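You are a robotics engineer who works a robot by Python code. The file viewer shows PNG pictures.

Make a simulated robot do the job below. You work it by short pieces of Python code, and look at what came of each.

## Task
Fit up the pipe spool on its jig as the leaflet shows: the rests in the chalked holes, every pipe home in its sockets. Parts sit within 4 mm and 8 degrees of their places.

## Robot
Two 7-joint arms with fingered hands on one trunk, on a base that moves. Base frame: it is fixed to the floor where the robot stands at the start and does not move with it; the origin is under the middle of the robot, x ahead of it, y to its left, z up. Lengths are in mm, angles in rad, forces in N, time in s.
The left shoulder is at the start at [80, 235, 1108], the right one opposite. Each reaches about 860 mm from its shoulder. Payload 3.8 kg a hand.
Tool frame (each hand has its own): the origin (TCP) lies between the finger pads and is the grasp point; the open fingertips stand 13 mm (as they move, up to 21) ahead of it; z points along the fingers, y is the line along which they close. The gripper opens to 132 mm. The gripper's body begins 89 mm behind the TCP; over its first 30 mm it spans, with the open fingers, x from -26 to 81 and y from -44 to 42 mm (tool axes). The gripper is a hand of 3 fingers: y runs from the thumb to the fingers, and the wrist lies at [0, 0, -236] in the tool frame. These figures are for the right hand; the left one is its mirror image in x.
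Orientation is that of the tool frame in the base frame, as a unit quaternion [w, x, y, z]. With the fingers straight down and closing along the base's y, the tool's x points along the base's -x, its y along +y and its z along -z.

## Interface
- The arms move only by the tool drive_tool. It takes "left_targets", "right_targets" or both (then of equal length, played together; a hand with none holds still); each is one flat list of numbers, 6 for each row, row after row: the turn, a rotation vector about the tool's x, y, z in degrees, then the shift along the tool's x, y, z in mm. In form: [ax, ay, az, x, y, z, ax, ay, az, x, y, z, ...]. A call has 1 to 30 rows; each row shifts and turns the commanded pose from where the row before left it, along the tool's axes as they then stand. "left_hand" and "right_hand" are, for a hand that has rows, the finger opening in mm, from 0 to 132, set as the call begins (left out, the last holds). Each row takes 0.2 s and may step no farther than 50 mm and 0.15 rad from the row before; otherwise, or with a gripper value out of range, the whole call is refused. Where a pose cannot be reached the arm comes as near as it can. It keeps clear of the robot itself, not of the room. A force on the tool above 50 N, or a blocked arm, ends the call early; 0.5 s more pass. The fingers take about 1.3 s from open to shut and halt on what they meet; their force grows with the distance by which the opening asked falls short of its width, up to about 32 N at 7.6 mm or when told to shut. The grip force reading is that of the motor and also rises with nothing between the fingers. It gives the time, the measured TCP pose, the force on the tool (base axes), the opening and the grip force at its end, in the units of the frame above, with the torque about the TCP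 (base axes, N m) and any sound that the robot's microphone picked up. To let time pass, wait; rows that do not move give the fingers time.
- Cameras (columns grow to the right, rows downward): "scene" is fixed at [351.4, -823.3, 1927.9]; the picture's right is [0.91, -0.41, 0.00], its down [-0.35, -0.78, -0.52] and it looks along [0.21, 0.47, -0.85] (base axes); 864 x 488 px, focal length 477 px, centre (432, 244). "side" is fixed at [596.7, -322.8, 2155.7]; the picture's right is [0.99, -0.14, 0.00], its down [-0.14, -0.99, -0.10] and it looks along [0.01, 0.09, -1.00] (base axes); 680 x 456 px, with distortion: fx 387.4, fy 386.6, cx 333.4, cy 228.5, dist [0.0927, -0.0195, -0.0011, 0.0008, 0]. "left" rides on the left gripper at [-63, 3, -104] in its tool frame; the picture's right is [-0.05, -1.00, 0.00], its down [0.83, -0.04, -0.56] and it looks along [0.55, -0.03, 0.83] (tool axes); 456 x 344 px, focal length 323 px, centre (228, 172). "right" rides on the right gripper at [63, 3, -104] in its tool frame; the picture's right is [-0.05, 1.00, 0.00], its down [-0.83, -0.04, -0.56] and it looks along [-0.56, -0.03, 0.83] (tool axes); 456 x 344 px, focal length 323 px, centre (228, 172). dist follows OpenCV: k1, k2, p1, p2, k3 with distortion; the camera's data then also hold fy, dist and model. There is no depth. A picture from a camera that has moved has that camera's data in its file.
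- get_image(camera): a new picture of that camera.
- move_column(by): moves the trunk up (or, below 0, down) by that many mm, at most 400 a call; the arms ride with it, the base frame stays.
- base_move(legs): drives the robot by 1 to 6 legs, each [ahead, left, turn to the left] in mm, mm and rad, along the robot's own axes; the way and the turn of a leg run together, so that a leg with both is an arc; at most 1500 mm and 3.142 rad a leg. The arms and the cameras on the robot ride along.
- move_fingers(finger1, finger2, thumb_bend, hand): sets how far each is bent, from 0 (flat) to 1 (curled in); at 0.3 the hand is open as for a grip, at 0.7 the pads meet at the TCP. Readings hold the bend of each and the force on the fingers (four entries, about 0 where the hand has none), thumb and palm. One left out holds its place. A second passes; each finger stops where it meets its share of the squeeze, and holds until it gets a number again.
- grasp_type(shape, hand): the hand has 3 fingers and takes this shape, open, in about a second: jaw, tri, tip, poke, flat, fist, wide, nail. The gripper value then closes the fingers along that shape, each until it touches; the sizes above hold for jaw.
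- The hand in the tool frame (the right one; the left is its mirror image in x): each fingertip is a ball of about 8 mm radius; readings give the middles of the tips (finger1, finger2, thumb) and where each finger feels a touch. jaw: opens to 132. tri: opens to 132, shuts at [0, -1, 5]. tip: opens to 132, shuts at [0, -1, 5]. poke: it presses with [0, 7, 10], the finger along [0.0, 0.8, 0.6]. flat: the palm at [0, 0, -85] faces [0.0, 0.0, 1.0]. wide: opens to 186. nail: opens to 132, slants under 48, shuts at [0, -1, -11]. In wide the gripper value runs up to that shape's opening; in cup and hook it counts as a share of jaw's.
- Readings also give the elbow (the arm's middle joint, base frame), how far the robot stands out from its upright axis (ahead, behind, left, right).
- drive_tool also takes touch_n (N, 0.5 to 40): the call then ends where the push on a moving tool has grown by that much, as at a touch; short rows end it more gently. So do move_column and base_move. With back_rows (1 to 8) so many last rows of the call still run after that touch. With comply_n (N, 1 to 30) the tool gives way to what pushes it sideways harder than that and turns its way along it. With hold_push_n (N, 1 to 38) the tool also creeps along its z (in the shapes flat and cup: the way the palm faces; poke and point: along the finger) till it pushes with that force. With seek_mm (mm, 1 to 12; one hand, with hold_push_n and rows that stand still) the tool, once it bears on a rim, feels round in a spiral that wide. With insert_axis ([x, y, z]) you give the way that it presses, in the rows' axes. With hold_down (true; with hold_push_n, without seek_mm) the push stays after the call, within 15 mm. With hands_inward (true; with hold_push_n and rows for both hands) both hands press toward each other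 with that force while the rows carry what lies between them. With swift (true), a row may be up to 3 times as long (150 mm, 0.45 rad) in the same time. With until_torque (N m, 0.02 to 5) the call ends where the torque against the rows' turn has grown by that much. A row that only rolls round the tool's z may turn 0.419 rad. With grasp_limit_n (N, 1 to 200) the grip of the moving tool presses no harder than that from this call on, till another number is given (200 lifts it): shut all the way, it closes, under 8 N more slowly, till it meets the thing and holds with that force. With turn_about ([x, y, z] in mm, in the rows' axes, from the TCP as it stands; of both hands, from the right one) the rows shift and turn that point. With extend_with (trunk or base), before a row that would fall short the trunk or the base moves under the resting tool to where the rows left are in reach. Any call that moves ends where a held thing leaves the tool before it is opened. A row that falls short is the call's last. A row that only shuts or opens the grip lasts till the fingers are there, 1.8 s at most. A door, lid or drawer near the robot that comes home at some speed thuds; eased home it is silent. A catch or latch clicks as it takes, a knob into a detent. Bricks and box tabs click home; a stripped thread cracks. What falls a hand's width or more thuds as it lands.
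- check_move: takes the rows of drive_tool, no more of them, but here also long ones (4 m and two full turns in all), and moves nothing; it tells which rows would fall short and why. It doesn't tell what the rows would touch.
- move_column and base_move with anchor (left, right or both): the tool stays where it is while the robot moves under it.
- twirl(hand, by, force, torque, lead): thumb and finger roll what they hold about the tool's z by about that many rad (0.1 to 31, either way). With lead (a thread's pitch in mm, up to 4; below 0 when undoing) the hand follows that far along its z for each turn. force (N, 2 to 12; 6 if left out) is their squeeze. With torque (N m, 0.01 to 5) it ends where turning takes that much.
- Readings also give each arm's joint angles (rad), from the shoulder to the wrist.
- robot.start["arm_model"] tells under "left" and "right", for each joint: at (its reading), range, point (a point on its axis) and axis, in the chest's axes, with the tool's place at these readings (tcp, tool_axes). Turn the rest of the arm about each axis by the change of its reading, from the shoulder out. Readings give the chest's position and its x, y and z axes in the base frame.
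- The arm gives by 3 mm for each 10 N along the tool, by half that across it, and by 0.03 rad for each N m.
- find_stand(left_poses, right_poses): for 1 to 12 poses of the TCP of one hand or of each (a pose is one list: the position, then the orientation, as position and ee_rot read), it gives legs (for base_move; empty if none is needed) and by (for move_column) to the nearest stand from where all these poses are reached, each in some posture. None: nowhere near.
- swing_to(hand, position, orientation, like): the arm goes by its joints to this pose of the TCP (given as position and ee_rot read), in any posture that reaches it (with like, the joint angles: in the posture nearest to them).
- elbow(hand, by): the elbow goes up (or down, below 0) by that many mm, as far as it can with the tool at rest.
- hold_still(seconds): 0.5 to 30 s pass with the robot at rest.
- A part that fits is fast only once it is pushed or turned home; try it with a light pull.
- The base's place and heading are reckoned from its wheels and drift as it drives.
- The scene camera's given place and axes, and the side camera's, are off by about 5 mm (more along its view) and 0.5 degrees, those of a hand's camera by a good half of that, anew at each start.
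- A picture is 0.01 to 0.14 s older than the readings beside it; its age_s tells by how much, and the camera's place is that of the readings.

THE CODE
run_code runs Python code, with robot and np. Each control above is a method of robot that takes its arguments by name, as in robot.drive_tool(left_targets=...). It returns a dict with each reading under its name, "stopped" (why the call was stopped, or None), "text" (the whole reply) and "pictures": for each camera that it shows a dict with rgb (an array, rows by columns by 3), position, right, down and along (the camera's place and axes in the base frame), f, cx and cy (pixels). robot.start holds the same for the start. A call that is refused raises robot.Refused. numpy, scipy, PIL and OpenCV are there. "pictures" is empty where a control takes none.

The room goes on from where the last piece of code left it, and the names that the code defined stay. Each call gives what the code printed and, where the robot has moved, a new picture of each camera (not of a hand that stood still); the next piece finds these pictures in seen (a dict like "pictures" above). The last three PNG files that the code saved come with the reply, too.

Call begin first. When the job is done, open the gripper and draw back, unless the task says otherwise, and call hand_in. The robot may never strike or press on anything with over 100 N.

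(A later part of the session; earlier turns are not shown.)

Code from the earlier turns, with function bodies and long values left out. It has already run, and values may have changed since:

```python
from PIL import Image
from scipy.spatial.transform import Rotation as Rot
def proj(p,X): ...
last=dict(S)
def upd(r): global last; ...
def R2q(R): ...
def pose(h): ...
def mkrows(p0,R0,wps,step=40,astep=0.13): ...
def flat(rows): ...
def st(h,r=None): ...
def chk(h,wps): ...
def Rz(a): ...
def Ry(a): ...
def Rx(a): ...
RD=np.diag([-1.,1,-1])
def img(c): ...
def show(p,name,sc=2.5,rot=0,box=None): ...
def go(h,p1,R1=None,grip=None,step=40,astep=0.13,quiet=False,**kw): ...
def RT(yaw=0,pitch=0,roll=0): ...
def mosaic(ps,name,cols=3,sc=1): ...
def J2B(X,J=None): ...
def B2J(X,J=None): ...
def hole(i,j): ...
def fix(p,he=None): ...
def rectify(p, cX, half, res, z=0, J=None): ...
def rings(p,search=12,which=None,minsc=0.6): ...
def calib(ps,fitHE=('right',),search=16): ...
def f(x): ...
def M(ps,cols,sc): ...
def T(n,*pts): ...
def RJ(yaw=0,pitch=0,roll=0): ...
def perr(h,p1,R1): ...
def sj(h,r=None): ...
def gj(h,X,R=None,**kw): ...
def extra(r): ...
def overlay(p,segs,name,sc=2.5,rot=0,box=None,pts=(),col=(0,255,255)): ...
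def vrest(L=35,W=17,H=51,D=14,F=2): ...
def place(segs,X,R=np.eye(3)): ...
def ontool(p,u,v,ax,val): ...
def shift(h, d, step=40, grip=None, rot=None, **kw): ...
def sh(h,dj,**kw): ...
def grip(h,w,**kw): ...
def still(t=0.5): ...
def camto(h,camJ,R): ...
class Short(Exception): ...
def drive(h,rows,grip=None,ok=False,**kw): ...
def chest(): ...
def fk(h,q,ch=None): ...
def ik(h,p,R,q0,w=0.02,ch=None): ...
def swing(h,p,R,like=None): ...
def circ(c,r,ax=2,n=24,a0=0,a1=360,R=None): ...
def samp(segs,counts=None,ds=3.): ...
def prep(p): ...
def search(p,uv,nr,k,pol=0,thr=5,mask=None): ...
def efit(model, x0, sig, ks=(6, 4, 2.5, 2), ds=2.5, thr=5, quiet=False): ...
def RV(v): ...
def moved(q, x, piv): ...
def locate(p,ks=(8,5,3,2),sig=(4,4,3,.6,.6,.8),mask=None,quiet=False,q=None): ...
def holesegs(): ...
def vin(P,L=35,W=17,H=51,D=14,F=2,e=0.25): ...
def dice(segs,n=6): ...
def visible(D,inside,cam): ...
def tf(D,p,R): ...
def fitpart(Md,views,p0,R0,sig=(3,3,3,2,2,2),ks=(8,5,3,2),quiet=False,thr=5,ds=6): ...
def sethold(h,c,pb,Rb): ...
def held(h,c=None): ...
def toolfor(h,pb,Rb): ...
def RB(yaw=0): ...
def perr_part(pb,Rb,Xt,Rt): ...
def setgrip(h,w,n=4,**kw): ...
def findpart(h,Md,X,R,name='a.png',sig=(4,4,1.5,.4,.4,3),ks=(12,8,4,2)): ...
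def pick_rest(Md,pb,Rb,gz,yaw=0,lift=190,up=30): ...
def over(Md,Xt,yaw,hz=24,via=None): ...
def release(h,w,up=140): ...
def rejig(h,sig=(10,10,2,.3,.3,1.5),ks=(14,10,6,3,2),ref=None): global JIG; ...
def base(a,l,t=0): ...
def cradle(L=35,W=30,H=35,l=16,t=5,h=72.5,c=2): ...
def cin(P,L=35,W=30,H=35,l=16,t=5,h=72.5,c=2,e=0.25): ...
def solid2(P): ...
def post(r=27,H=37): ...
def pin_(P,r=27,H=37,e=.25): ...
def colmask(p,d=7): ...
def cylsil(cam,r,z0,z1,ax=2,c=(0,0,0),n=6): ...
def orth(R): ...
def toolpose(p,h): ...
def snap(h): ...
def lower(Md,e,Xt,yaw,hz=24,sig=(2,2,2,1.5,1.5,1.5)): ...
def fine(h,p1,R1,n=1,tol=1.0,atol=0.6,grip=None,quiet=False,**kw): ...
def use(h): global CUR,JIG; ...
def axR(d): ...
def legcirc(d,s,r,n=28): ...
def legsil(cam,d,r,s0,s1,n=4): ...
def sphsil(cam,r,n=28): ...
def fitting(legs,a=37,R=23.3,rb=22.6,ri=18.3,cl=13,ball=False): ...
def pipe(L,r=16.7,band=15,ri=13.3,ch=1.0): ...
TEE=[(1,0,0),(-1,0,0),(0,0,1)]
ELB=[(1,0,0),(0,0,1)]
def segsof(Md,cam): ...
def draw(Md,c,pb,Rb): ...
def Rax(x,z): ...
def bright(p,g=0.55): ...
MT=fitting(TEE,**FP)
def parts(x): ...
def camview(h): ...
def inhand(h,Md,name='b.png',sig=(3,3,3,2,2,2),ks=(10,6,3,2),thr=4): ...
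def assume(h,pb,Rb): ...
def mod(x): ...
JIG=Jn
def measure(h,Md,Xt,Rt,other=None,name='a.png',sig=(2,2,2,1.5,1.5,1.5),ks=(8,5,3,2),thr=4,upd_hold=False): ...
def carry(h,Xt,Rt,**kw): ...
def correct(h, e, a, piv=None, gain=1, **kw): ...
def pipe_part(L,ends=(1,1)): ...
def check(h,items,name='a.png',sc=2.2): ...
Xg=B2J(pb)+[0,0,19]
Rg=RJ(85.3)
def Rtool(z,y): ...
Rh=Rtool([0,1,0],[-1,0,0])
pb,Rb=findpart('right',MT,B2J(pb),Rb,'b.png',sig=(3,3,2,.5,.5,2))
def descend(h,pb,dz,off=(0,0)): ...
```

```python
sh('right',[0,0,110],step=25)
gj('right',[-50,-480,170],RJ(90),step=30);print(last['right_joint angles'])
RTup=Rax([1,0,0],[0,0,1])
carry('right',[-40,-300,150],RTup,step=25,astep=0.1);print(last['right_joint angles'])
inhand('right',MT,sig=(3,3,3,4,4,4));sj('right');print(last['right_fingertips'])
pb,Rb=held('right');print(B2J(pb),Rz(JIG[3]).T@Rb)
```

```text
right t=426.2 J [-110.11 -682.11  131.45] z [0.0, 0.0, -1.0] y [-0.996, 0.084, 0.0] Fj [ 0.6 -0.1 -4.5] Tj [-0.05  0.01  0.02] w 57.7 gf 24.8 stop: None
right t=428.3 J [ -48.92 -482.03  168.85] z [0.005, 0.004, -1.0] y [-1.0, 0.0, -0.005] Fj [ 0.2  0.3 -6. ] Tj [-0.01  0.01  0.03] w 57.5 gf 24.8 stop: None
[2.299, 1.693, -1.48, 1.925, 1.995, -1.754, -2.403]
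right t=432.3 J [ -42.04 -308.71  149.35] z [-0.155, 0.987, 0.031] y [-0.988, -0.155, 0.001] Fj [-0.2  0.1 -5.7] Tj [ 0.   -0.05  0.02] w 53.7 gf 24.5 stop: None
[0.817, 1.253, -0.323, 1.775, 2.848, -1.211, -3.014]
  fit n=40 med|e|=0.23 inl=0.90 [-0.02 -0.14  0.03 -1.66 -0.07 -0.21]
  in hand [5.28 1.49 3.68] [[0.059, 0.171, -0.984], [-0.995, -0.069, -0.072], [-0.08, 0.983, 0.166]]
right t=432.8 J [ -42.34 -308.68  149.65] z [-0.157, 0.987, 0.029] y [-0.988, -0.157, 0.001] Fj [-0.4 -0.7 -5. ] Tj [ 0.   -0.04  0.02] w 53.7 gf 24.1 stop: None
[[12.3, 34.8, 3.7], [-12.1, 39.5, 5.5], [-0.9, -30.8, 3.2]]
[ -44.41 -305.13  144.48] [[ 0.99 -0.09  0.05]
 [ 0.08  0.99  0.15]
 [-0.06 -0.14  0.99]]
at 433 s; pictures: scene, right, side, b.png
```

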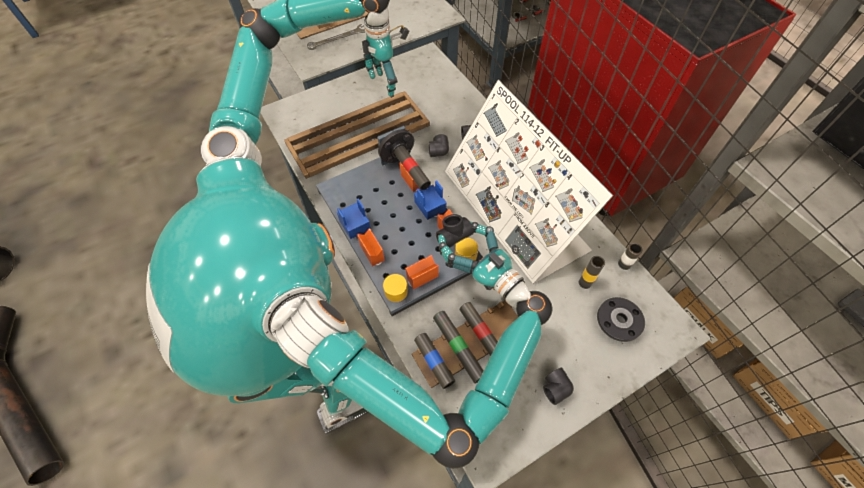

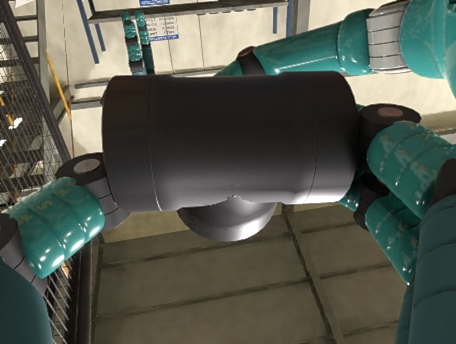

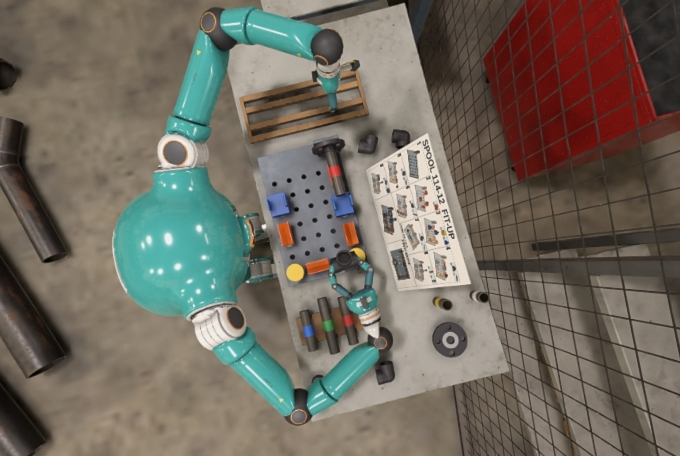

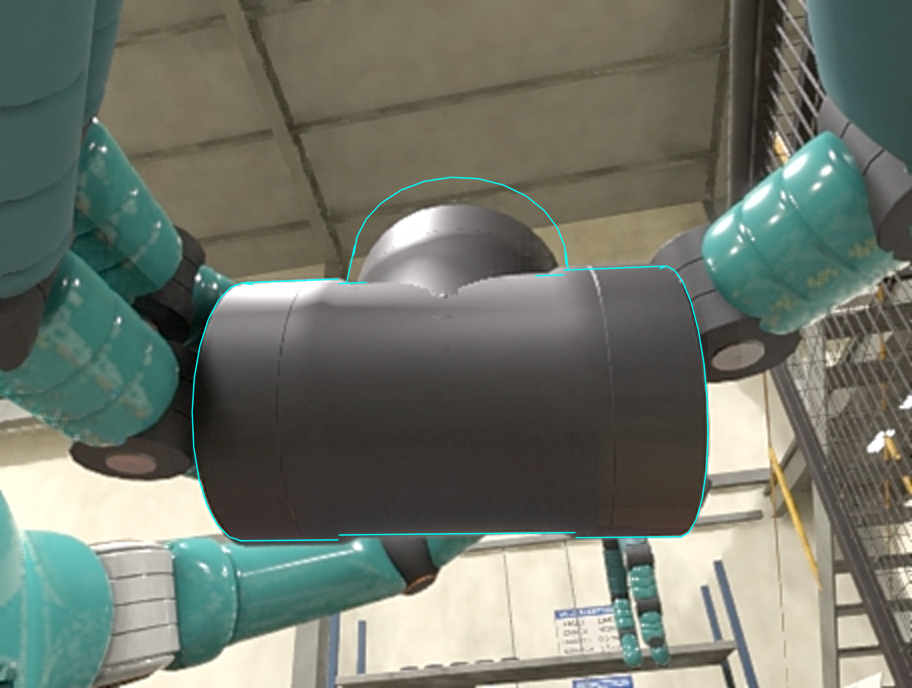

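```python
def score(p,c,segs,k=1.5):
    P,Tn,C=samp(segs,None,6);uv=proj(c,P);t=proj(c,P+Tn*0.1)-uv;t/=np.linalg.norm(t,axis=1)[:,None]+1e-9
    s,ok,g=search(p,uv,np.c_[t[:,1],-t[:,0]],k,0,4);return np.sum(np.minimum(g,25)*ok*(np.abs(s)<1))/len(s)
p,c=camview('right');pb0,Rb0=held('right',c);best=None
for roll in(-10,-18,-26,-34):
    pb,Rb,segs=fitpart(MT,[(p,c)],pb0,Rb0@Rx(roll),sig=(3,3,3,8,4,4),ks=(10,6,3,2),thr=4,quiet=True)
    s=score(p,c,segs[0]);print(roll,s,B2J(pb),Rz(JIG[3]).T@Rb[:,2])
    if best is None or s>best[0]:best=(s,pb,Rb,segs)
_,pb,Rb,segs=best;sethold('right',c,pb,Rb);overlay(bright(c,.75),segs[0],'b.png',2,180)
ps=img('side');ps2=img('scene')
a=overlay(ps,draw(MT,ps,pb,Rb),None,8,box=(310,235,390,315));b=overlay(ps2,draw(MT,ps2,pb,Rb),None,8,box=(425,195,505,275))
Image.fromarray(np.hstack([a,b])).save('a.png')
```

```text
-10 14.042533 [ -43.89 -302.96  145.94] [0.03 0.36 0.93]
-18 14.117335 [ -43.89 -303.02  145.91] [0.02 0.36 0.93]
-26 11.987103 [ -43.84 -302.98  145.95] [0.01 0.55 0.84]
-34 12.10525 [ -43.71 -303.26  145.83] [-0.01  0.75  0.67]
  in hand [5.29 1.57 3.72] [[0.056, 0.384, -0.921], [-0.996, -0.046, -0.08], [-0.073, 0.922, 0.38]]
at 433 s; pictures: b.png, a.png
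```

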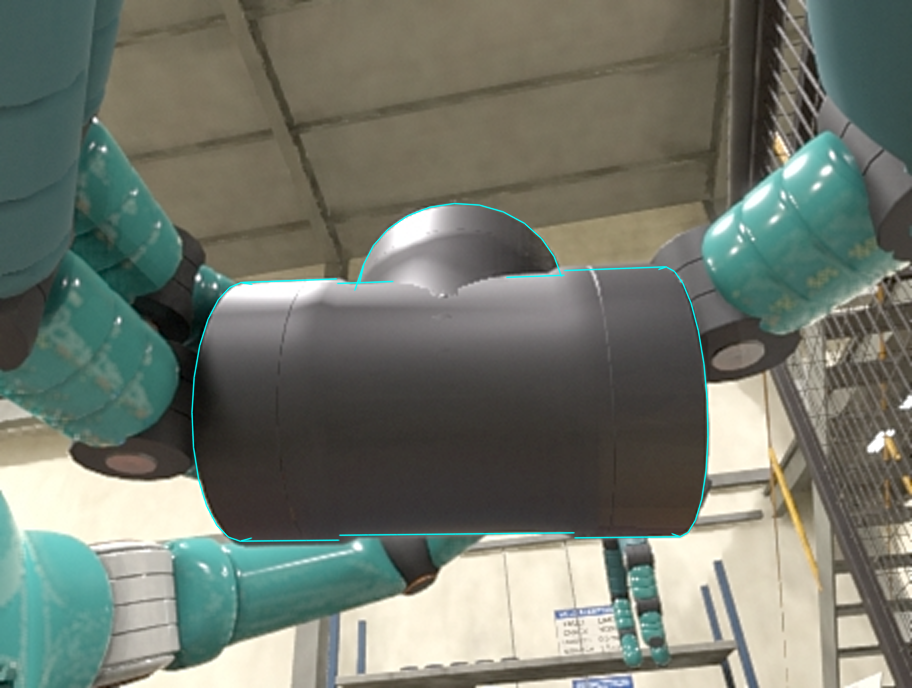

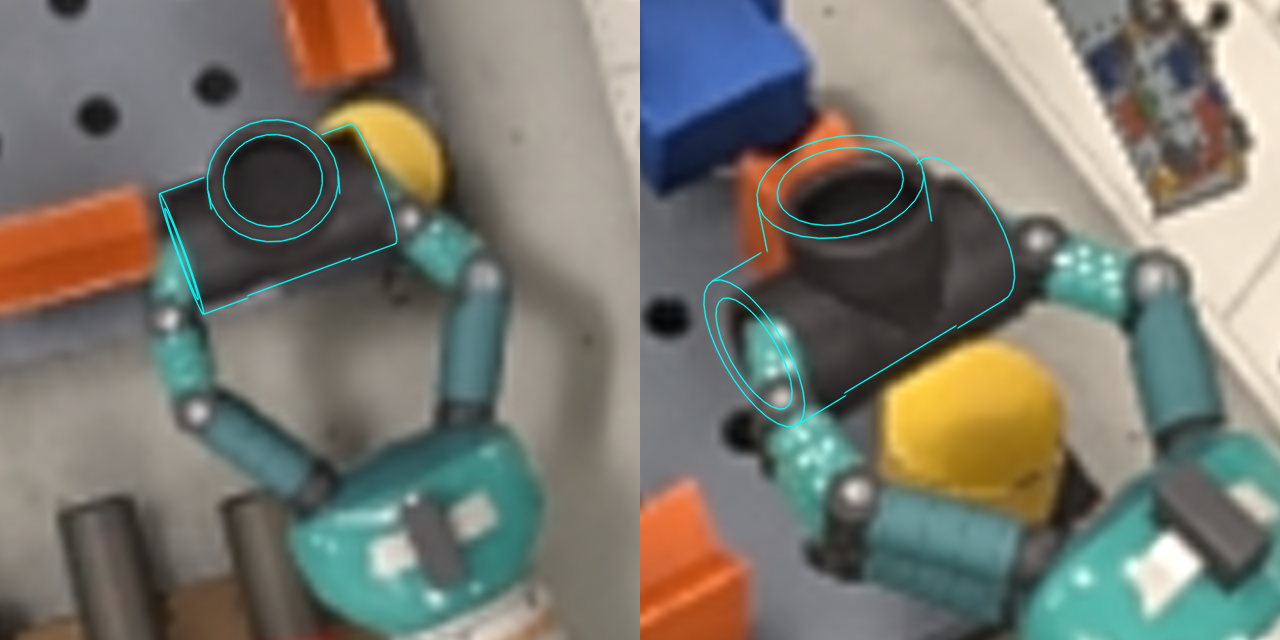

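```python
XT=B2J(pb);RTj=Rz(JIG[3]).T@Rb
use('left')
pb=J2B(XT);Rb=Rz(JIG[3])@RTj
def branch_tool(pb,Rb,s): return pb+Rb[:,2]*s,Rb@np.diag([-1.,1,-1])
tp,tR=branch_tool(pb,Rb,100)
chk('left',[(J2B([-30,-100,240]),tR),(tp,tR),(branch_tool(pb,Rb,29)[0],tR)])
gj('left',[-30,-100,240],tR,grip=64);go('left',tp,tR,step=25);print(last['left_joint angles']);still()
p,c=camview('left')
pb,Rb,segs=fitpart(MT,[(p,c)],pb,Rb,sig=(6,6,6,3,3,3),ks=(16,10,4,2),thr=4)
pb,Rb,segs=fitpart(MT,[(p,c)],pb,Rb,sig=(3,3,3,3,3,3),ks=(6,4,3,2),thr=3)
overlay(bright(c,.7),segs[0],'a.png',2.4);print(B2J(pb),Rz(JIG[3]).T@Rb,'in tool',c['tR'].T@(pb-c['tp']))
```

```text
every row is in reach
left fingertips at the last pose, as now bent (base frame): [[631.0, -268.0, 1048.0], [607.0, -273.0, 1050.0], [636.0, -348.0, 1080.0]]
left t=434.8 J [ -31.   -100.93  241.6 ] z [-0.024, -0.354, -0.935] y [-0.104, 0.931, -0.35] Fj [-0.8  0.5 -0.1] Tj [0.01 0.01 0.  ] w 63.5 gf 0.1 stop: None
left t=436.6 pos [ 627.4 -281.2 1134.5] z [0.017, -0.365, -0.931] y [-0.197, 0.911, -0.361] F [-0.5, -1.0, -0.3] T [0.04, -0.01, 0.01] w 63.5 gf 0.1 stop: None
[2.382, 0.648, -1.183, 1.447, -1.065, 1.473, -0.052]
  fit n=85 med|e|=0.36 inl=0.91 [ 0.63  0.42  0.63  0.13 -1.13  0.5 ]
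  fit n=80 med|e|=0.36 inl=0.86 [ 0.07  0.05 -0.25  0.3  -0.18  0.3 ]
[ -42.4  -308.09  142.13] [[ 0.99 -0.11  0.02]
 [ 0.09  0.92  0.39]
 [-0.07 -0.38  0.92]] in tool [ -0.89  -2.45 104.78]
at 437 s; pictures: scene, left, side, a.png
```

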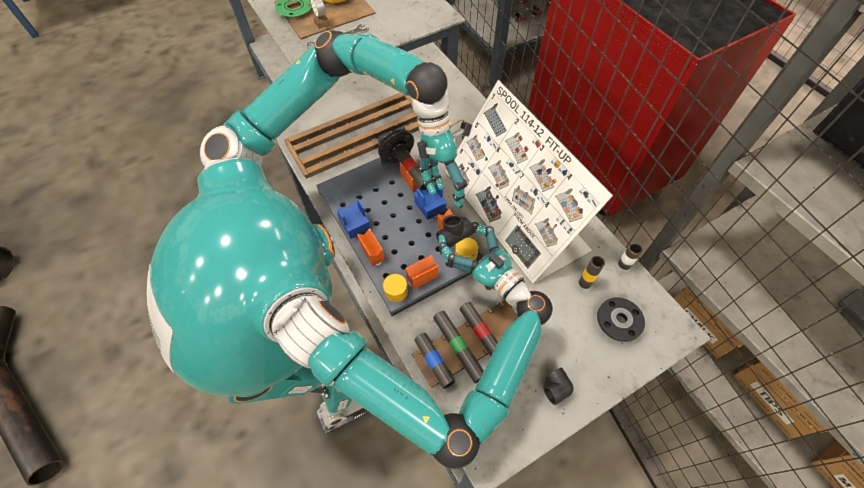

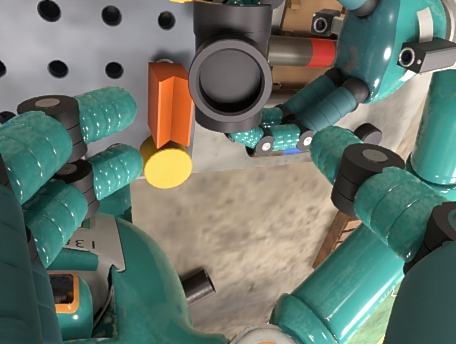

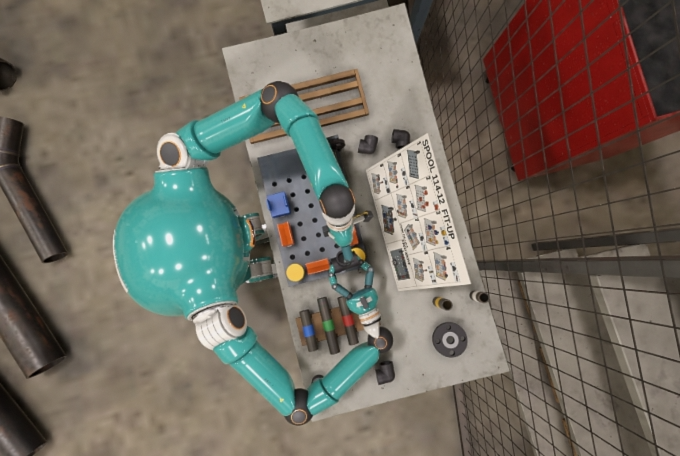

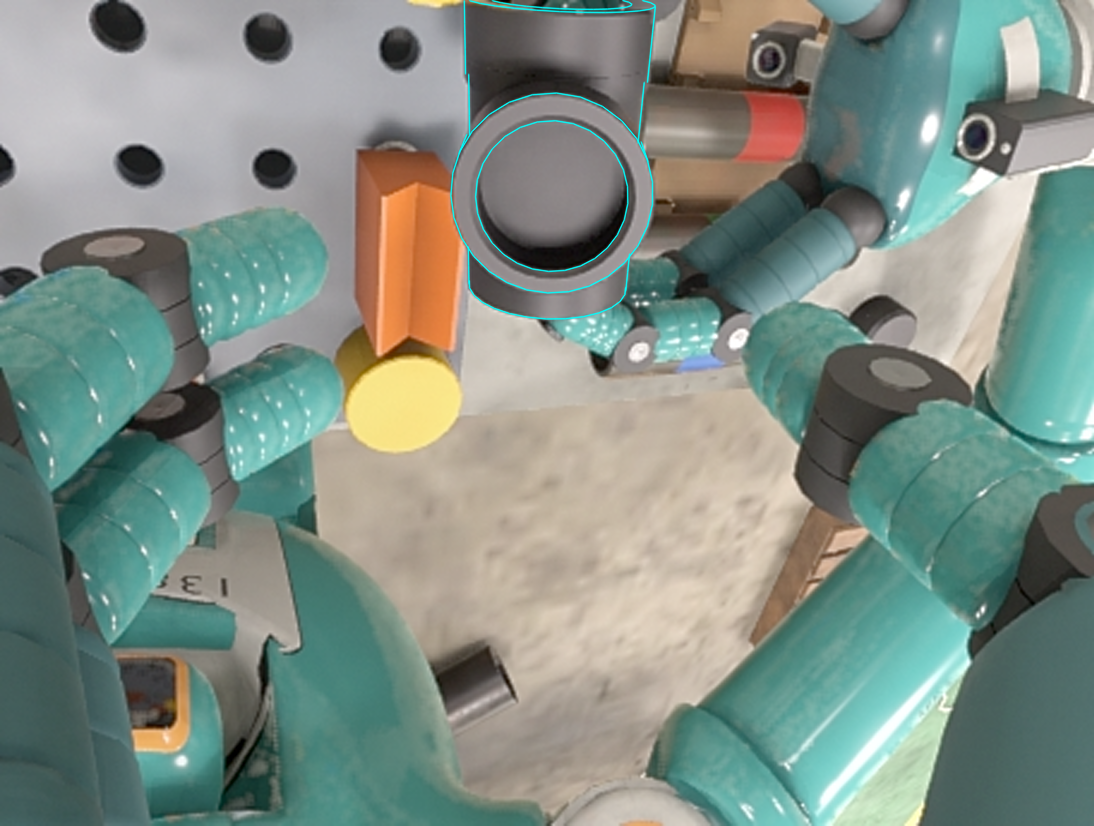

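```python
def servo(h,c,tp,tR,**kw):
    # move from the camera-derived tool pose to (tp,tR)
    rot=Rot.from_matrix(tR@c['tR'].T).as_rotvec();r=shift(h,tp-c['tp'],rot=rot,**kw);sj(h,r);return r
servo('left',c,*branch_tool(pb,Rb,62),step=10);still()
p,c=camview('left')
pb,Rb,segs=fitpart(MT,[(p,c)],pb,Rb,sig=(3,3,3,2,2,2),ks=(8,5,3,2),thr=3)
overlay(bright(c,.7),segs[0],'a.png',2);print('in tool',c['tR'].T@(pb-c['tp']),c['tR'].T@Rb)
tp,tR=branch_tool(pb,Rb,30)
r=shift('left',tp-c['tp'],step=5,touch_n=5);sj('left',r)
grip('left',0,grasp_limit_n=200);still();assume('left',pb,Rb)
inhand('left',MT,thr=3);sj('left');sj('right')
```

```text
left t=438.5 J [ -41.84 -283.39  199.2 ] z [-0.026, -0.39, -0.921] y [-0.107, 0.917, -0.385] Fj [ 0.7 -0.4  0. ] Tj [-0.01 -0.02  0.  ] w 63.5 gf 0.1 stop: None
  fit n=105 med|e|=0.43 inl=0.85 [-0.15 -0.17 -0.34  0.04  0.14 -0.08]
in tool [-0.53  0.13 60.73] [[-1.    0.01 -0.  ]
 [ 0.01  1.   -0.  ]
 [ 0.   -0.   -1.  ]]
left t=440.9 J [ -42.3  -296.41  170.4 ] z [-0.026, -0.39, -0.921] y [-0.107, 0.917, -0.385] Fj [ 0.6 -0.4  0. ] Tj [ 0.02 -0.01  0.02] w 63.5 gf 0.1 stop: None
left t=442.7 J [ -42.23 -296.72  170.3 ] z [-0.026, -0.39, -0.92] y [-0.105, 0.917, -0.385] Fj [-0.4 -2.  -0.3] Tj [-0.01  0.    0.  ] w 40.3 gf 32.7 stop: None
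   tips [[-12.0, 26.8, 5.0], [11.7, 28.3, 4.9], [-0.3, -29.8, 3.5]] [14.3, 15.7, 0.1, 0.0, 30.9, 0.0]
  fit n=81 med|e|=0.37 inl=0.79 [-0.34 -0.24 -0.45  0.18  0.22 -0.12]
  in hand [ 0.64  0.59 30.13] [[-1.0, 0.016, -0.008], [0.016, 1.0, 0.009], [0.009, 0.009, -1.0]]
left t=443.7 J [ -42.22 -296.62  170.3 ] z [-0.026, -0.39, -0.92] y [-0.105, 0.917, -0.385] Fj [ 0.3 -3.  -0.2] Tj [-0.   -0.01 -0.03] w 40.3 gf 32.0 stop: None
right t=443.7 J [ -39.23 -309.4   148.2 ] z [-0.178, 0.984, 0.029] y [-0.984, -0.178, 0.002] Fj [-0.2  2.3 -4.9] Tj [-0.08 -0.03 -0.03] w 53.8 gf 25.2 stop: None
at 444 s; pictures: scene, left, side, a.png, b.png
```

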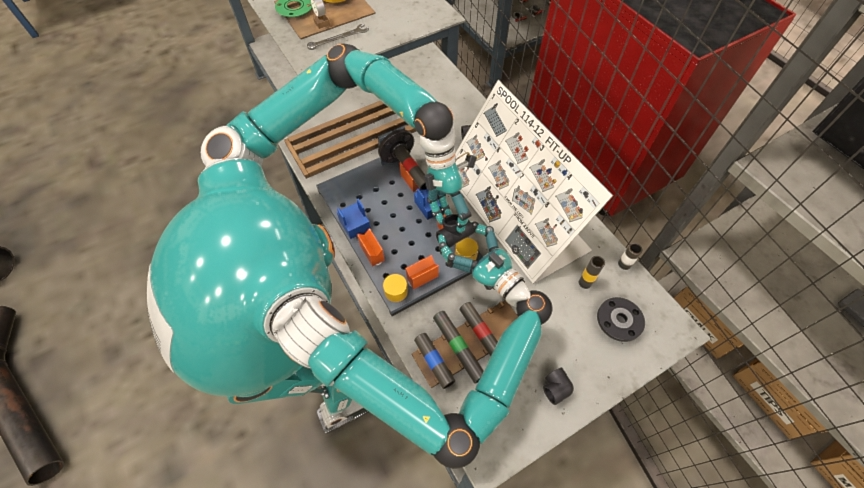

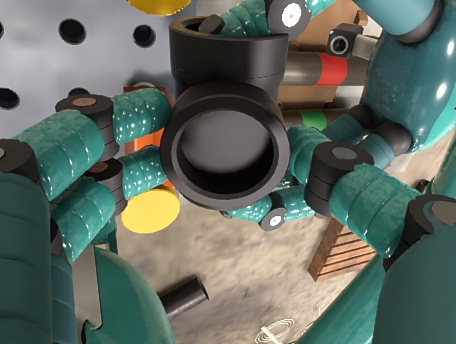

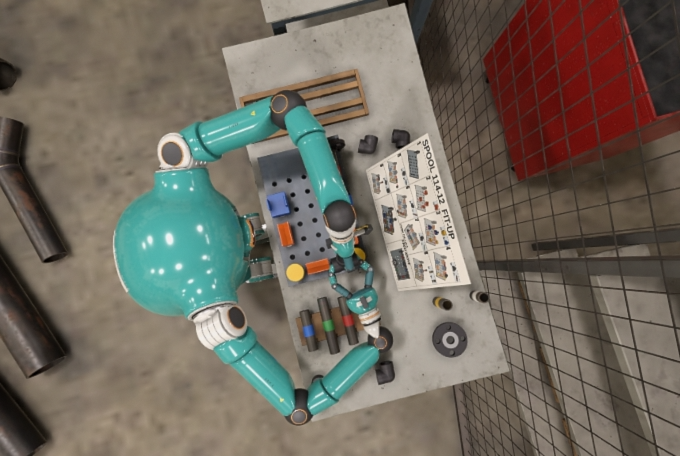

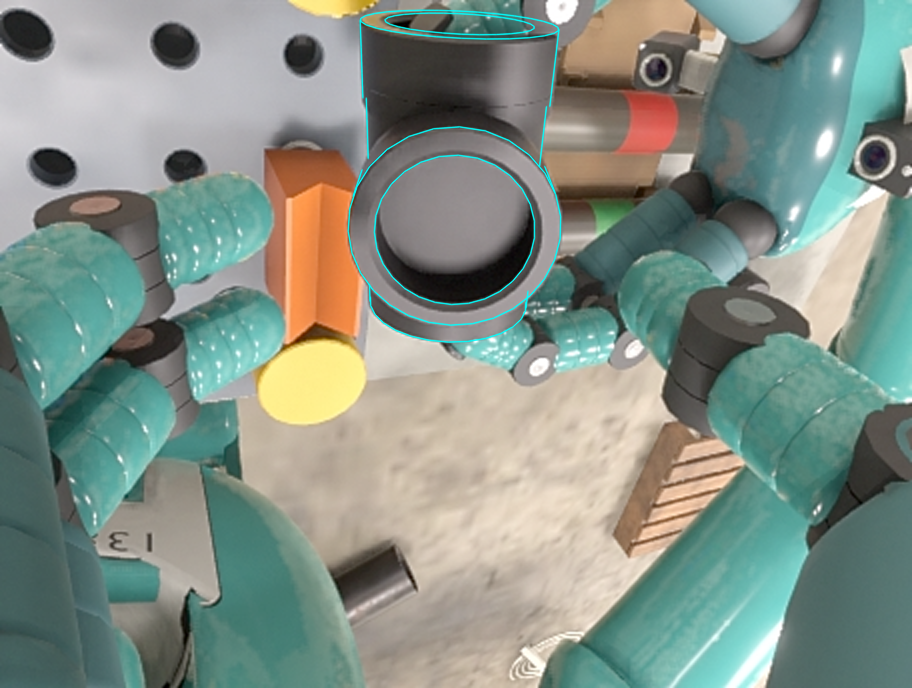

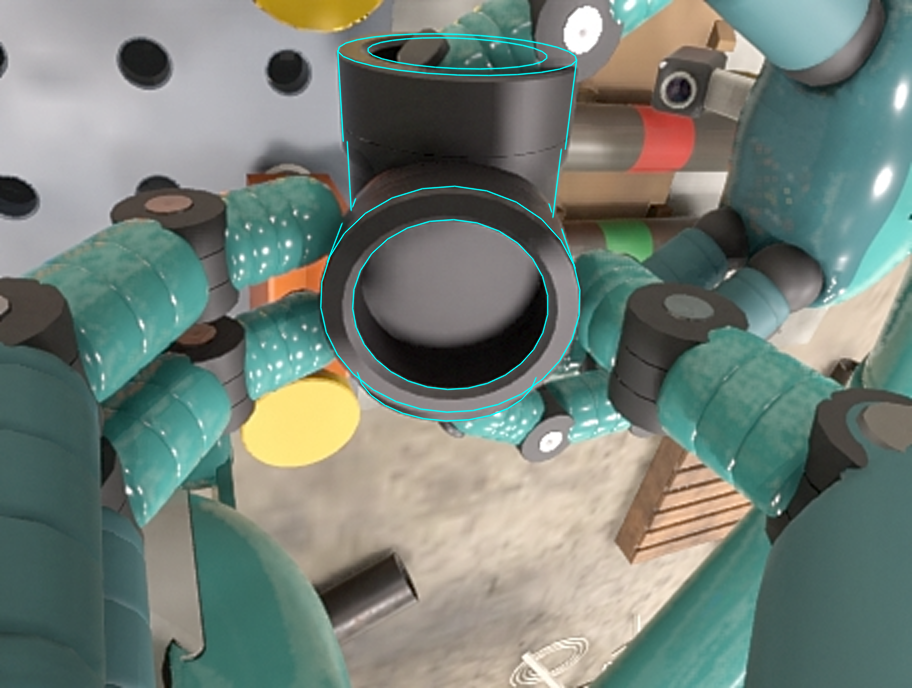

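```python
setgrip('right',108,n=6,grasp_limit_n=200);sj('left')
p,R=pose('right');r=shift('right',-R[:,2]*75,step=12,touch_n=6);sj('right',r)
inhand('left',MT,thr=3);sj('left')
```

```text
right t=446.3 J [ -38.93 -309.43  148.  ] z [-0.18, 0.983, 0.031] y [-0.984, -0.18, 0.002] Fj [-0.  -0.1 -0.8] Tj [0.01 0.03 0.04] w 107.5 gf 0.1 stop: None
left t=446.3 J [ -40.06 -295.24  169.6 ] z [-0.026, -0.386, -0.922] y [-0.107, 0.918, -0.382] Fj [ 0.2  0.1 -0.6] Tj [ 0.07 -0.02  0.  ] w 39.4 gf 31.9 stop: None
right t=449.8 J [ -25.68 -382.61  144.7 ] z [-0.177, 0.984, 0.029] y [-0.984, -0.177, 0.001] Fj [-0.8 -0.8 -1.3] Tj [ 0.02 -0.03  0.  ] w 107.5 gf 0.0 stop: None
  fit n=111 med|e|=0.63 inl=0.70 [-0.12 -0.08 -0.24  0.04  0.06 -0.29]
  in hand [ 0.26  1.18 29.98] [[-1.0, 0.007, -0.0], [0.007, 1.0, 0.004], [0.0, 0.004, -1.0]]
left t=450.3 J [ -39.96 -295.25  169.5 ] z [-0.026, -0.386, -0.922] y [-0.107, 0.918, -0.382] Fj [ 0.5 -0.1 -0.4] Tj [ 0.04 -0.03 -0.03] w 39.4 gf 31.9 stop: None
at 450 s; pictures: scene, right, side, b.png
```

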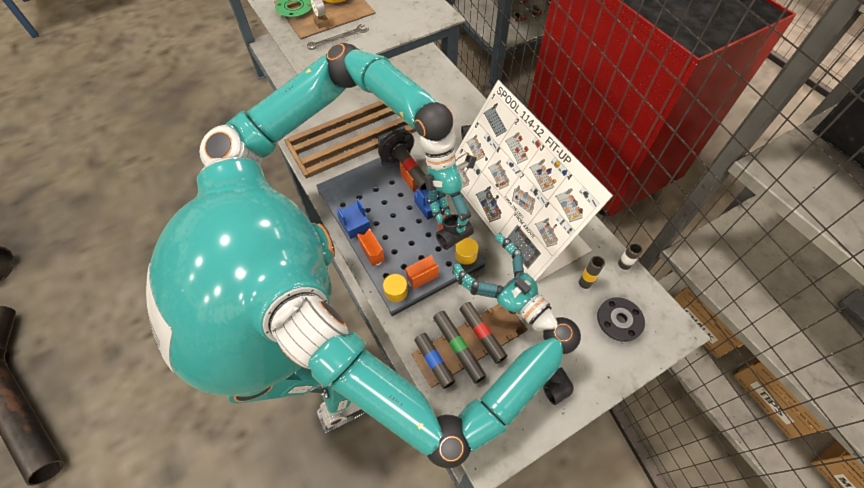

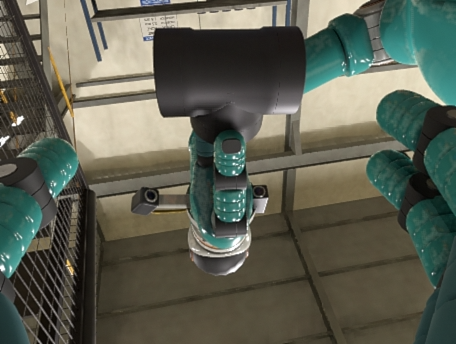

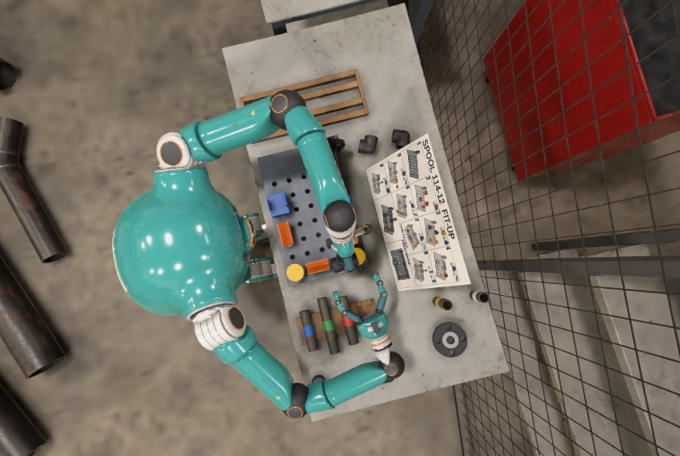

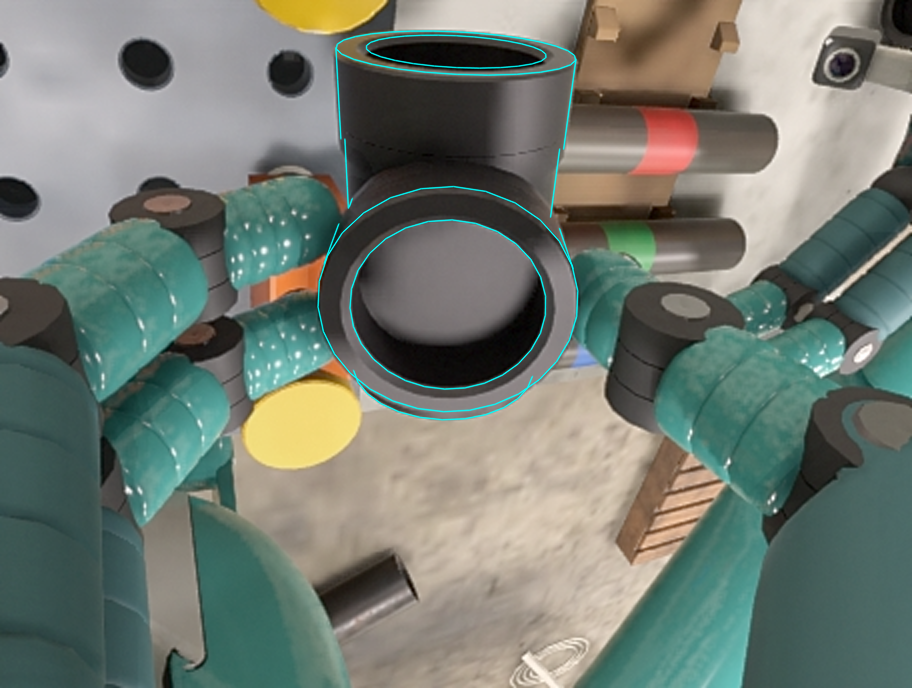

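```python
RTf=Rax([0,-1,0],[0,0,1])
carry('left',[-40,-220,150],Rax([1,0,0],[0,0,1]),step=25,astep=0.1)
carry('left',[0,-146,130],RTf,step=25,astep=0.1);print(last['left_joint angles'])
upd(robot.grasp_type(shape='wide',hand='right'))
Ro=Rz(JIG[3]+65)@Ry(-46)@RD
tp=camto('right',[-150,-420,140],Ro);print(B2J(tp))
go('right',tp+[0,0,30],Ro);go('right',tp,Ro);print(last['right_joint angles'])
carry('left',[0,-146,105],RTf,step=15)
e,a,c,pb,Rb=measure('left',MT,[0,-146,105],RTf,'right',thr=3)
```

```text
left t=451.7 J [ -39.83 -219.95  181.4 ] z [0.002, -0.002, -1.0] y [0.004, 1.0, -0.002] Fj [ 0.4  0.8 -5.3] Tj [ 0.    0.   -0.01] w 39.5 gf 31.9 stop: None
left t=455.2 J [  -1.96 -147.3   160.4 ] z [-0.001, -0.001, -1.0] y [1.0, -0.008, -0.001] Fj [ 0.4  0.2 -5.4] Tj [-0.01 -0.01 -0.04] w 39.4 gf 31.6 stop: None
[2.208, 0.714, -1.169, 1.534, -1.276, 1.796, -1.792]
[ -97.17 -313.8   113.07]
right t=458.3 pos [ 576.5 -335.1 1039.2] z [0.237, 0.682, -0.692] y [-0.945, 0.327, -0.002] F [-0.6, 0.4, 0.7] T [-0.01, 0.01, 0.01] w 185.7 gf 0.0 stop: None
right t=459.1 pos [ 576.3 -332.1 1008.1] z [0.234, 0.678, -0.697] y [-0.946, 0.326, -0.0] F [0.6, -0.1, 0.1] T [-0.03, 0.0, 0.0] w 185.7 gf 0.1 stop: None
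[0.239, 1.778, 0.415, 2.447, 1.997, -0.785, -1.745]
left t=460.0 J [  -2.45 -146.14  134.9 ] z [0.013, 0.004, -1.0] y [1.0, -0.007, 0.013] Fj [-0.1 -1.1 -6.1] Tj [-0.01  0.02  0.01] w 39.4 gf 32.3 stop: None
  fit n=126 med|e|=0.24 inl=0.98 [-0.54  0.9   0.67  0.02  0.12  0.08]
  fit n=232 med|e|=0.45 inl=0.97 [-1.8   1.28  4.67  0.09  0.51 -0.76]
  fit n=195 med|e|=0.48 inl=0.76 [-0.04 -0.01  0.09  0.12  0.07 -0.16]
  part off target [-0.94  1.66  2.25] deg [ 0.96 -0.09  1.53] holes 12 in hand [ 1.16  0.73 28.62]
at 460 s; pictures: scene, right, left, side, a.png
```

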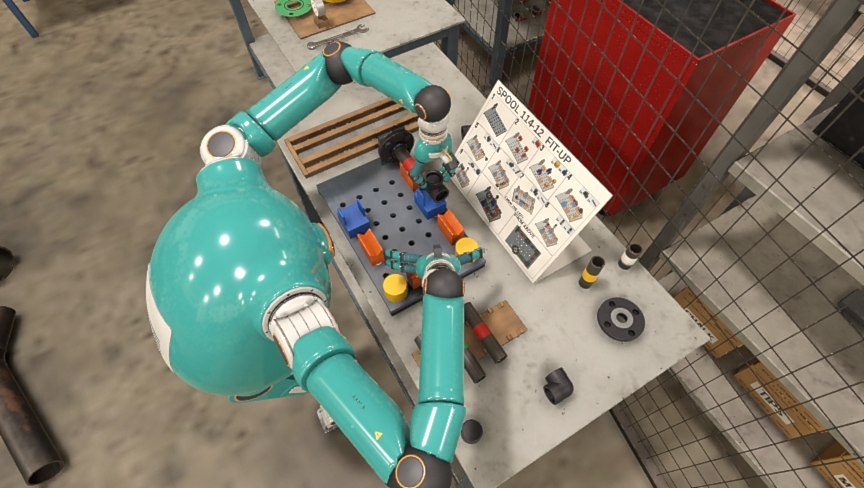

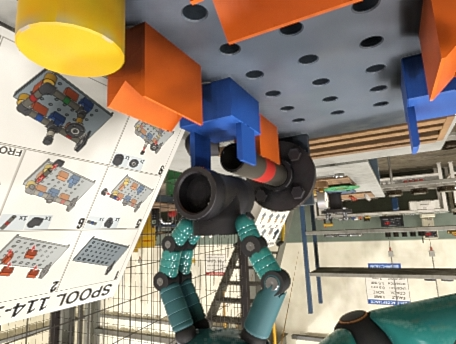

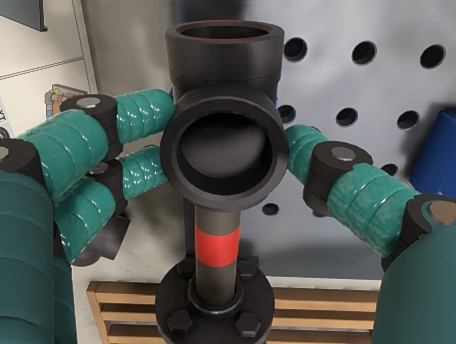

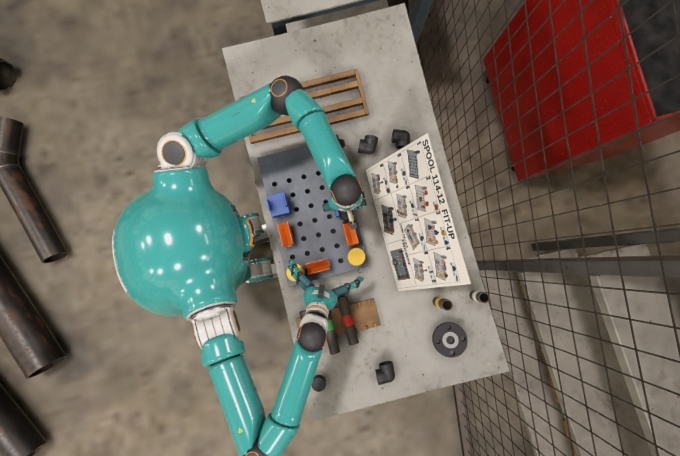

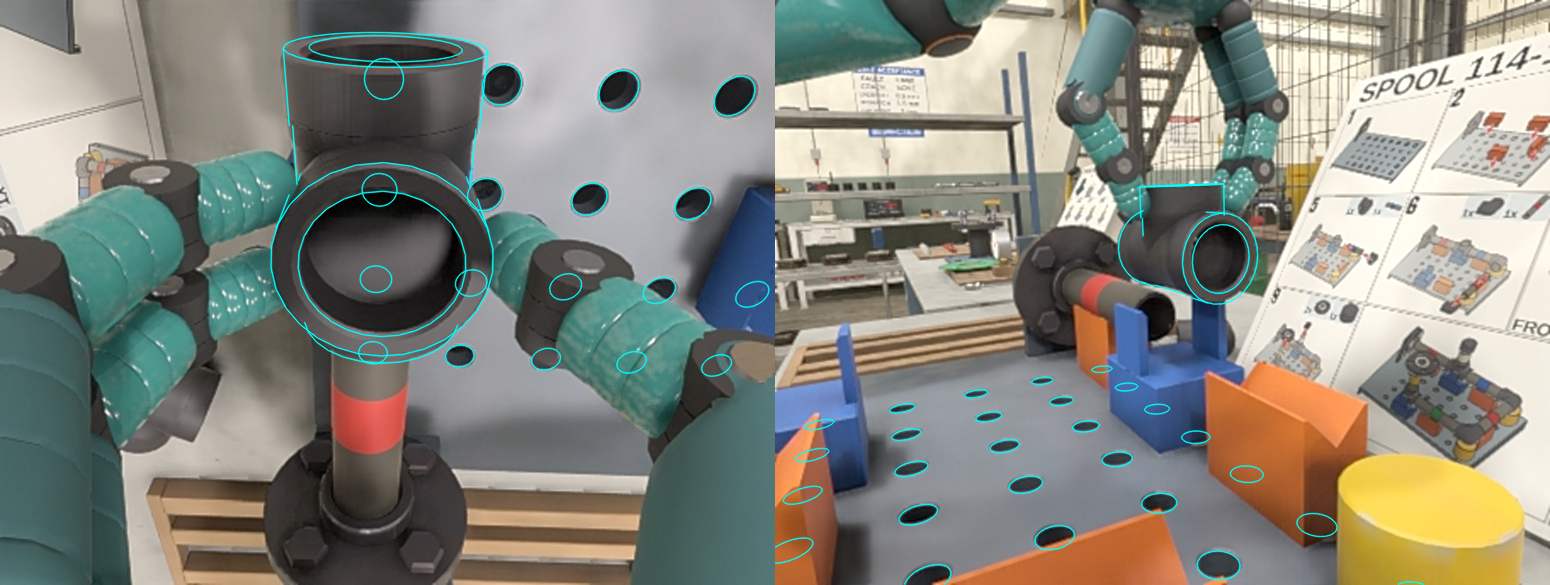

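```python
def fitting(legs,a=37,R=23.3,rb=22.6,ri=18.3,cl=13,ball=False,ao=None,ai=None,hide=()):
    ao=ao or a;ai=ai or a
    D=dice([legcirc(d,ao,R) for d in legs]+[legcirc(d,ai,ri) for k,d in enumerate(legs) if k not in hide])
    def sil(cam):
        o=[legsil(cam,d,R,a-cl,ao,3) for d in legs]+[legsil(cam,d,rb,0,a-cl,4) for d in legs]
        return np.concatenate(o+([sphsil(cam,rb)] if ball else []))
    def inside(P,e=.3):
        m=np.linalg.norm(P,axis=-1)<rb-e
        for d in legs:
            s=P@np.array(d,float);rr=np.sqrt(np.maximum((P**2).sum(-1)-s*s,0))
            m|=(s>0)&(s<min(ao,ai)-e)&(rr<np.where(s>a-cl,R,rb)-e)&((s<a-cl)|(rr>ri+e))
        return m
    return dict(D=D,sil=sil,inside=inside)
pl=snap('left');pr=snap('right');vw=[(pl,locate(pl)),(pr,locate(pr,ks=(12,8,5,3,2),sig=(6,6,5,1,1,1.5)))]
def part(x): return fitting(TEE,36.5,x[6],x[7],x[8],17,ao=x[9],ai=x[10]),pb+x[:3],RV(x[3:6])@Rb
x=np.array([0]*6+[22.7,22,17.4,36.3,36.],float)
for kk in((4,3),(2.5,2)):
    Md,p_,R_=part(x);vis=[visible(segsof(Md,R_.T@(c['position']-p_)),Md['inside'],R_.T@(c['position']-p_)) for p,c in vw]
    def mod(x):
        Md,p_,R_=part(x);return [(p,c,tf(segsof(Md,R_.T@(c['position']-p_))[v],p_,R_),0,None) for (p,c),v in zip(vw,vis)]
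    x=efit(mod,x,[2,2,2,2,2,2,1,1,1,1.5,1.5],ks=kk,ds=8,thr=3)
mm=mod(x);Image.fromarray(np.hstack([overlay(bright(mm[0][1],.6),mm[0][2],None,4,box=(140,5,310,225)),overlay(bright(mm[1][1],.6),mm[1][2],None,8,180,box=(160,140,270,250))])).save('a.png')
print(perr_part(*part(x)[1:],[0,-146,105],RTf))
```

```text
fit n=126 med|e|=0.23 inl=0.98 [-0.5   0.93  0.72 -0.    0.13  0.08]
  fit n=232 med|e|=0.47 inl=0.96 [-1.93  1.14  4.81  0.07  0.5  -0.79]
  fit n=233 med|e|=0.51 inl=0.74 [-0.11 -0.26  0.92  0.14  0.42  0.52 22.69 22.28 16.85 36.42 35.58]
  fit n=220 med|e|=0.44 inl=0.83 [-0.19 -0.35  0.93  0.01  0.56  0.52 22.7  22.41 16.84 36.33 35.6 ]
(array([-1.16,  1.34,  3.19]), array([1.04, 0.46, 2.04]))
at 460 s; pictures: a.png
```

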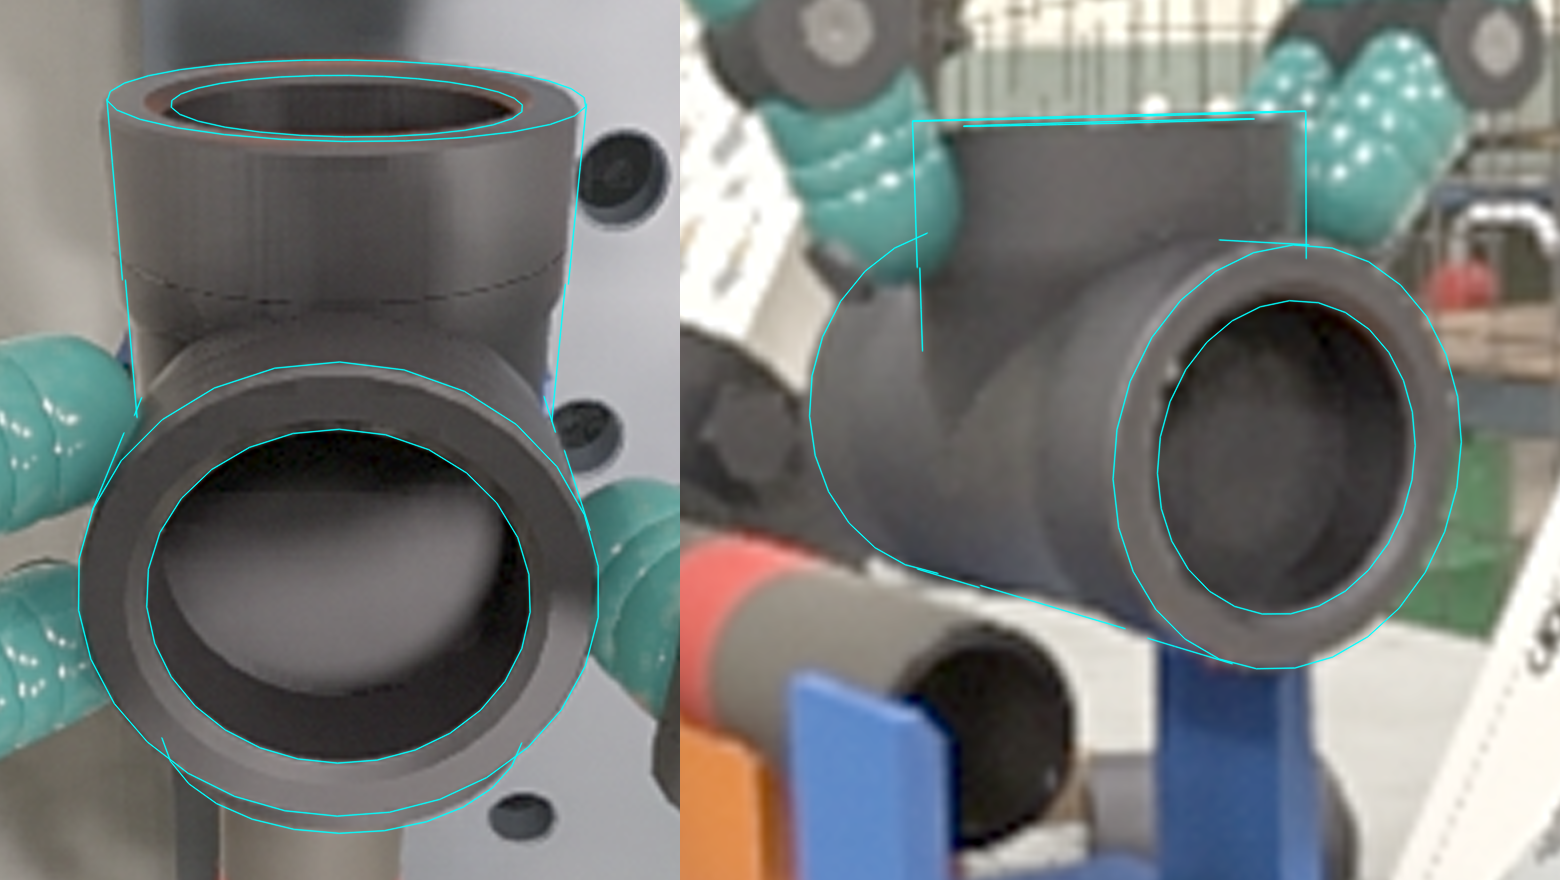

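```python
FP=dict(a=36.8,R=23.1,rb=22.3,ri=17.15,cl=17,ao=36.6,ai=35.6)
MT=fitting(TEE,**FP);ME=fitting(ELB,ball=True,**FP)
correct('left',[-1.0,1.5,0],[0.8,0,1.7],piv=pb)
sh('left',[0,0,-33],step=4,touch_n=4)
e,a,c,pb,Rb=measure('left',MT,[0,-146,61],RTf,'right',thr=3,upd_hold=True,name='b.png')
sh('left',[-e[0],-e[1],0])
r=sh('left',[0,0,-e[2]-4],step=1.5,touch_n=4,ok=True)
e,a,c,pb,Rb=measure('left',MT,[0,-146,61],RTf,'right',thr=3);sj('left')
```

```text
left t=461.0 J [   0.31 -147.64  135.3 ] z [0.005, -0.009, -1.0] y [0.999, -0.032, 0.005] Fj [ 0.1 -0.  -5.7] Tj [ 0.02 -0.    0.04] w 39.4 gf 32.1 stop: None
left t=463.2 J [  -0.67 -146.43  101.2 ] z [0.007, -0.008, -1.0] y [0.999, -0.035, 0.007] Fj [ 1.  -0.4 -4.6] Tj [-0.01 -0.05 -0.04] w 39.4 gf 31.8 stop: None
  fit n=111 med|e|=0.25 inl=0.97 [-0.56  0.6   0.08 -0.12 -0.01  0.08]
  fit n=231 med|e|=0.47 inl=0.96 [-1.94  1.2   4.72  0.07  0.51 -0.81]
  fit n=206 med|e|=0.47 inl=0.77 [-0.23 -0.29  0.23 -0.23  0.32 -0.25]
  part off target [-0.7  -0.32 13.51] deg [-1.27  1.18  0.46] holes 8 in hand [ 0.09  0.31 28.04]
  in hand [ 0.09  0.31 28.04] [[-0.999, 0.044, 0.013], [0.044, 0.999, 0.024], [-0.012, 0.025, -1.0]]
left t=464.1 J [  -0.45 -146.25  101.5 ] z [0.005, -0.009, -1.0] y [0.999, -0.035, 0.005] Fj [ 1.1 -0.3 -6.1] Tj [ 0.01 -0.01 -0.03] w 39.4 gf 32.1 stop: None
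left t=466.9 J [  -0.19 -146.68   89.3 ] z [0.005, -0.009, -1.0] y [0.999, -0.032, 0.005] Fj [-0.5  1.2 -5.7] Tj [-0.04  0.01  0.01] w 39.4 gf 31.9 stop: stopped in row 12 (left hand): the force on the tool changed by as much as was asked; the commanded pose now lies on the row's line, as far along as the tool got
  fit n=96 med|e|=0.25 inl=0.97 [-0.76  1.07 -0.32 -0.08 -0.07 -0.02]
  fit n=232 med|e|=0.47 inl=0.94 [-1.83  1.31  4.7   0.08  0.48 -0.76]
  fit n=204 med|e|=0.47 inl=0.80 [-0.16 -0.14 -0.33 -0.26  0.03 -0.47]
  part off target [-0.44 -0.52  1.23] deg [-1.09  0.95  0.76] holes 8 in hand [ 0.14  0.32 27.68]
left t=467.4 J [  -0.57 -146.44   89.2 ] z [0.005, -0.009, -1.0] y [0.999, -0.032, 0.005] Fj [ 0.6  1.5 -3.3] Tj [ 0.03 -0.   -0.02] w 39.4 gf 32.6 stop: None
at 467 s; pictures: scene, left, side, b.png, a.png
```

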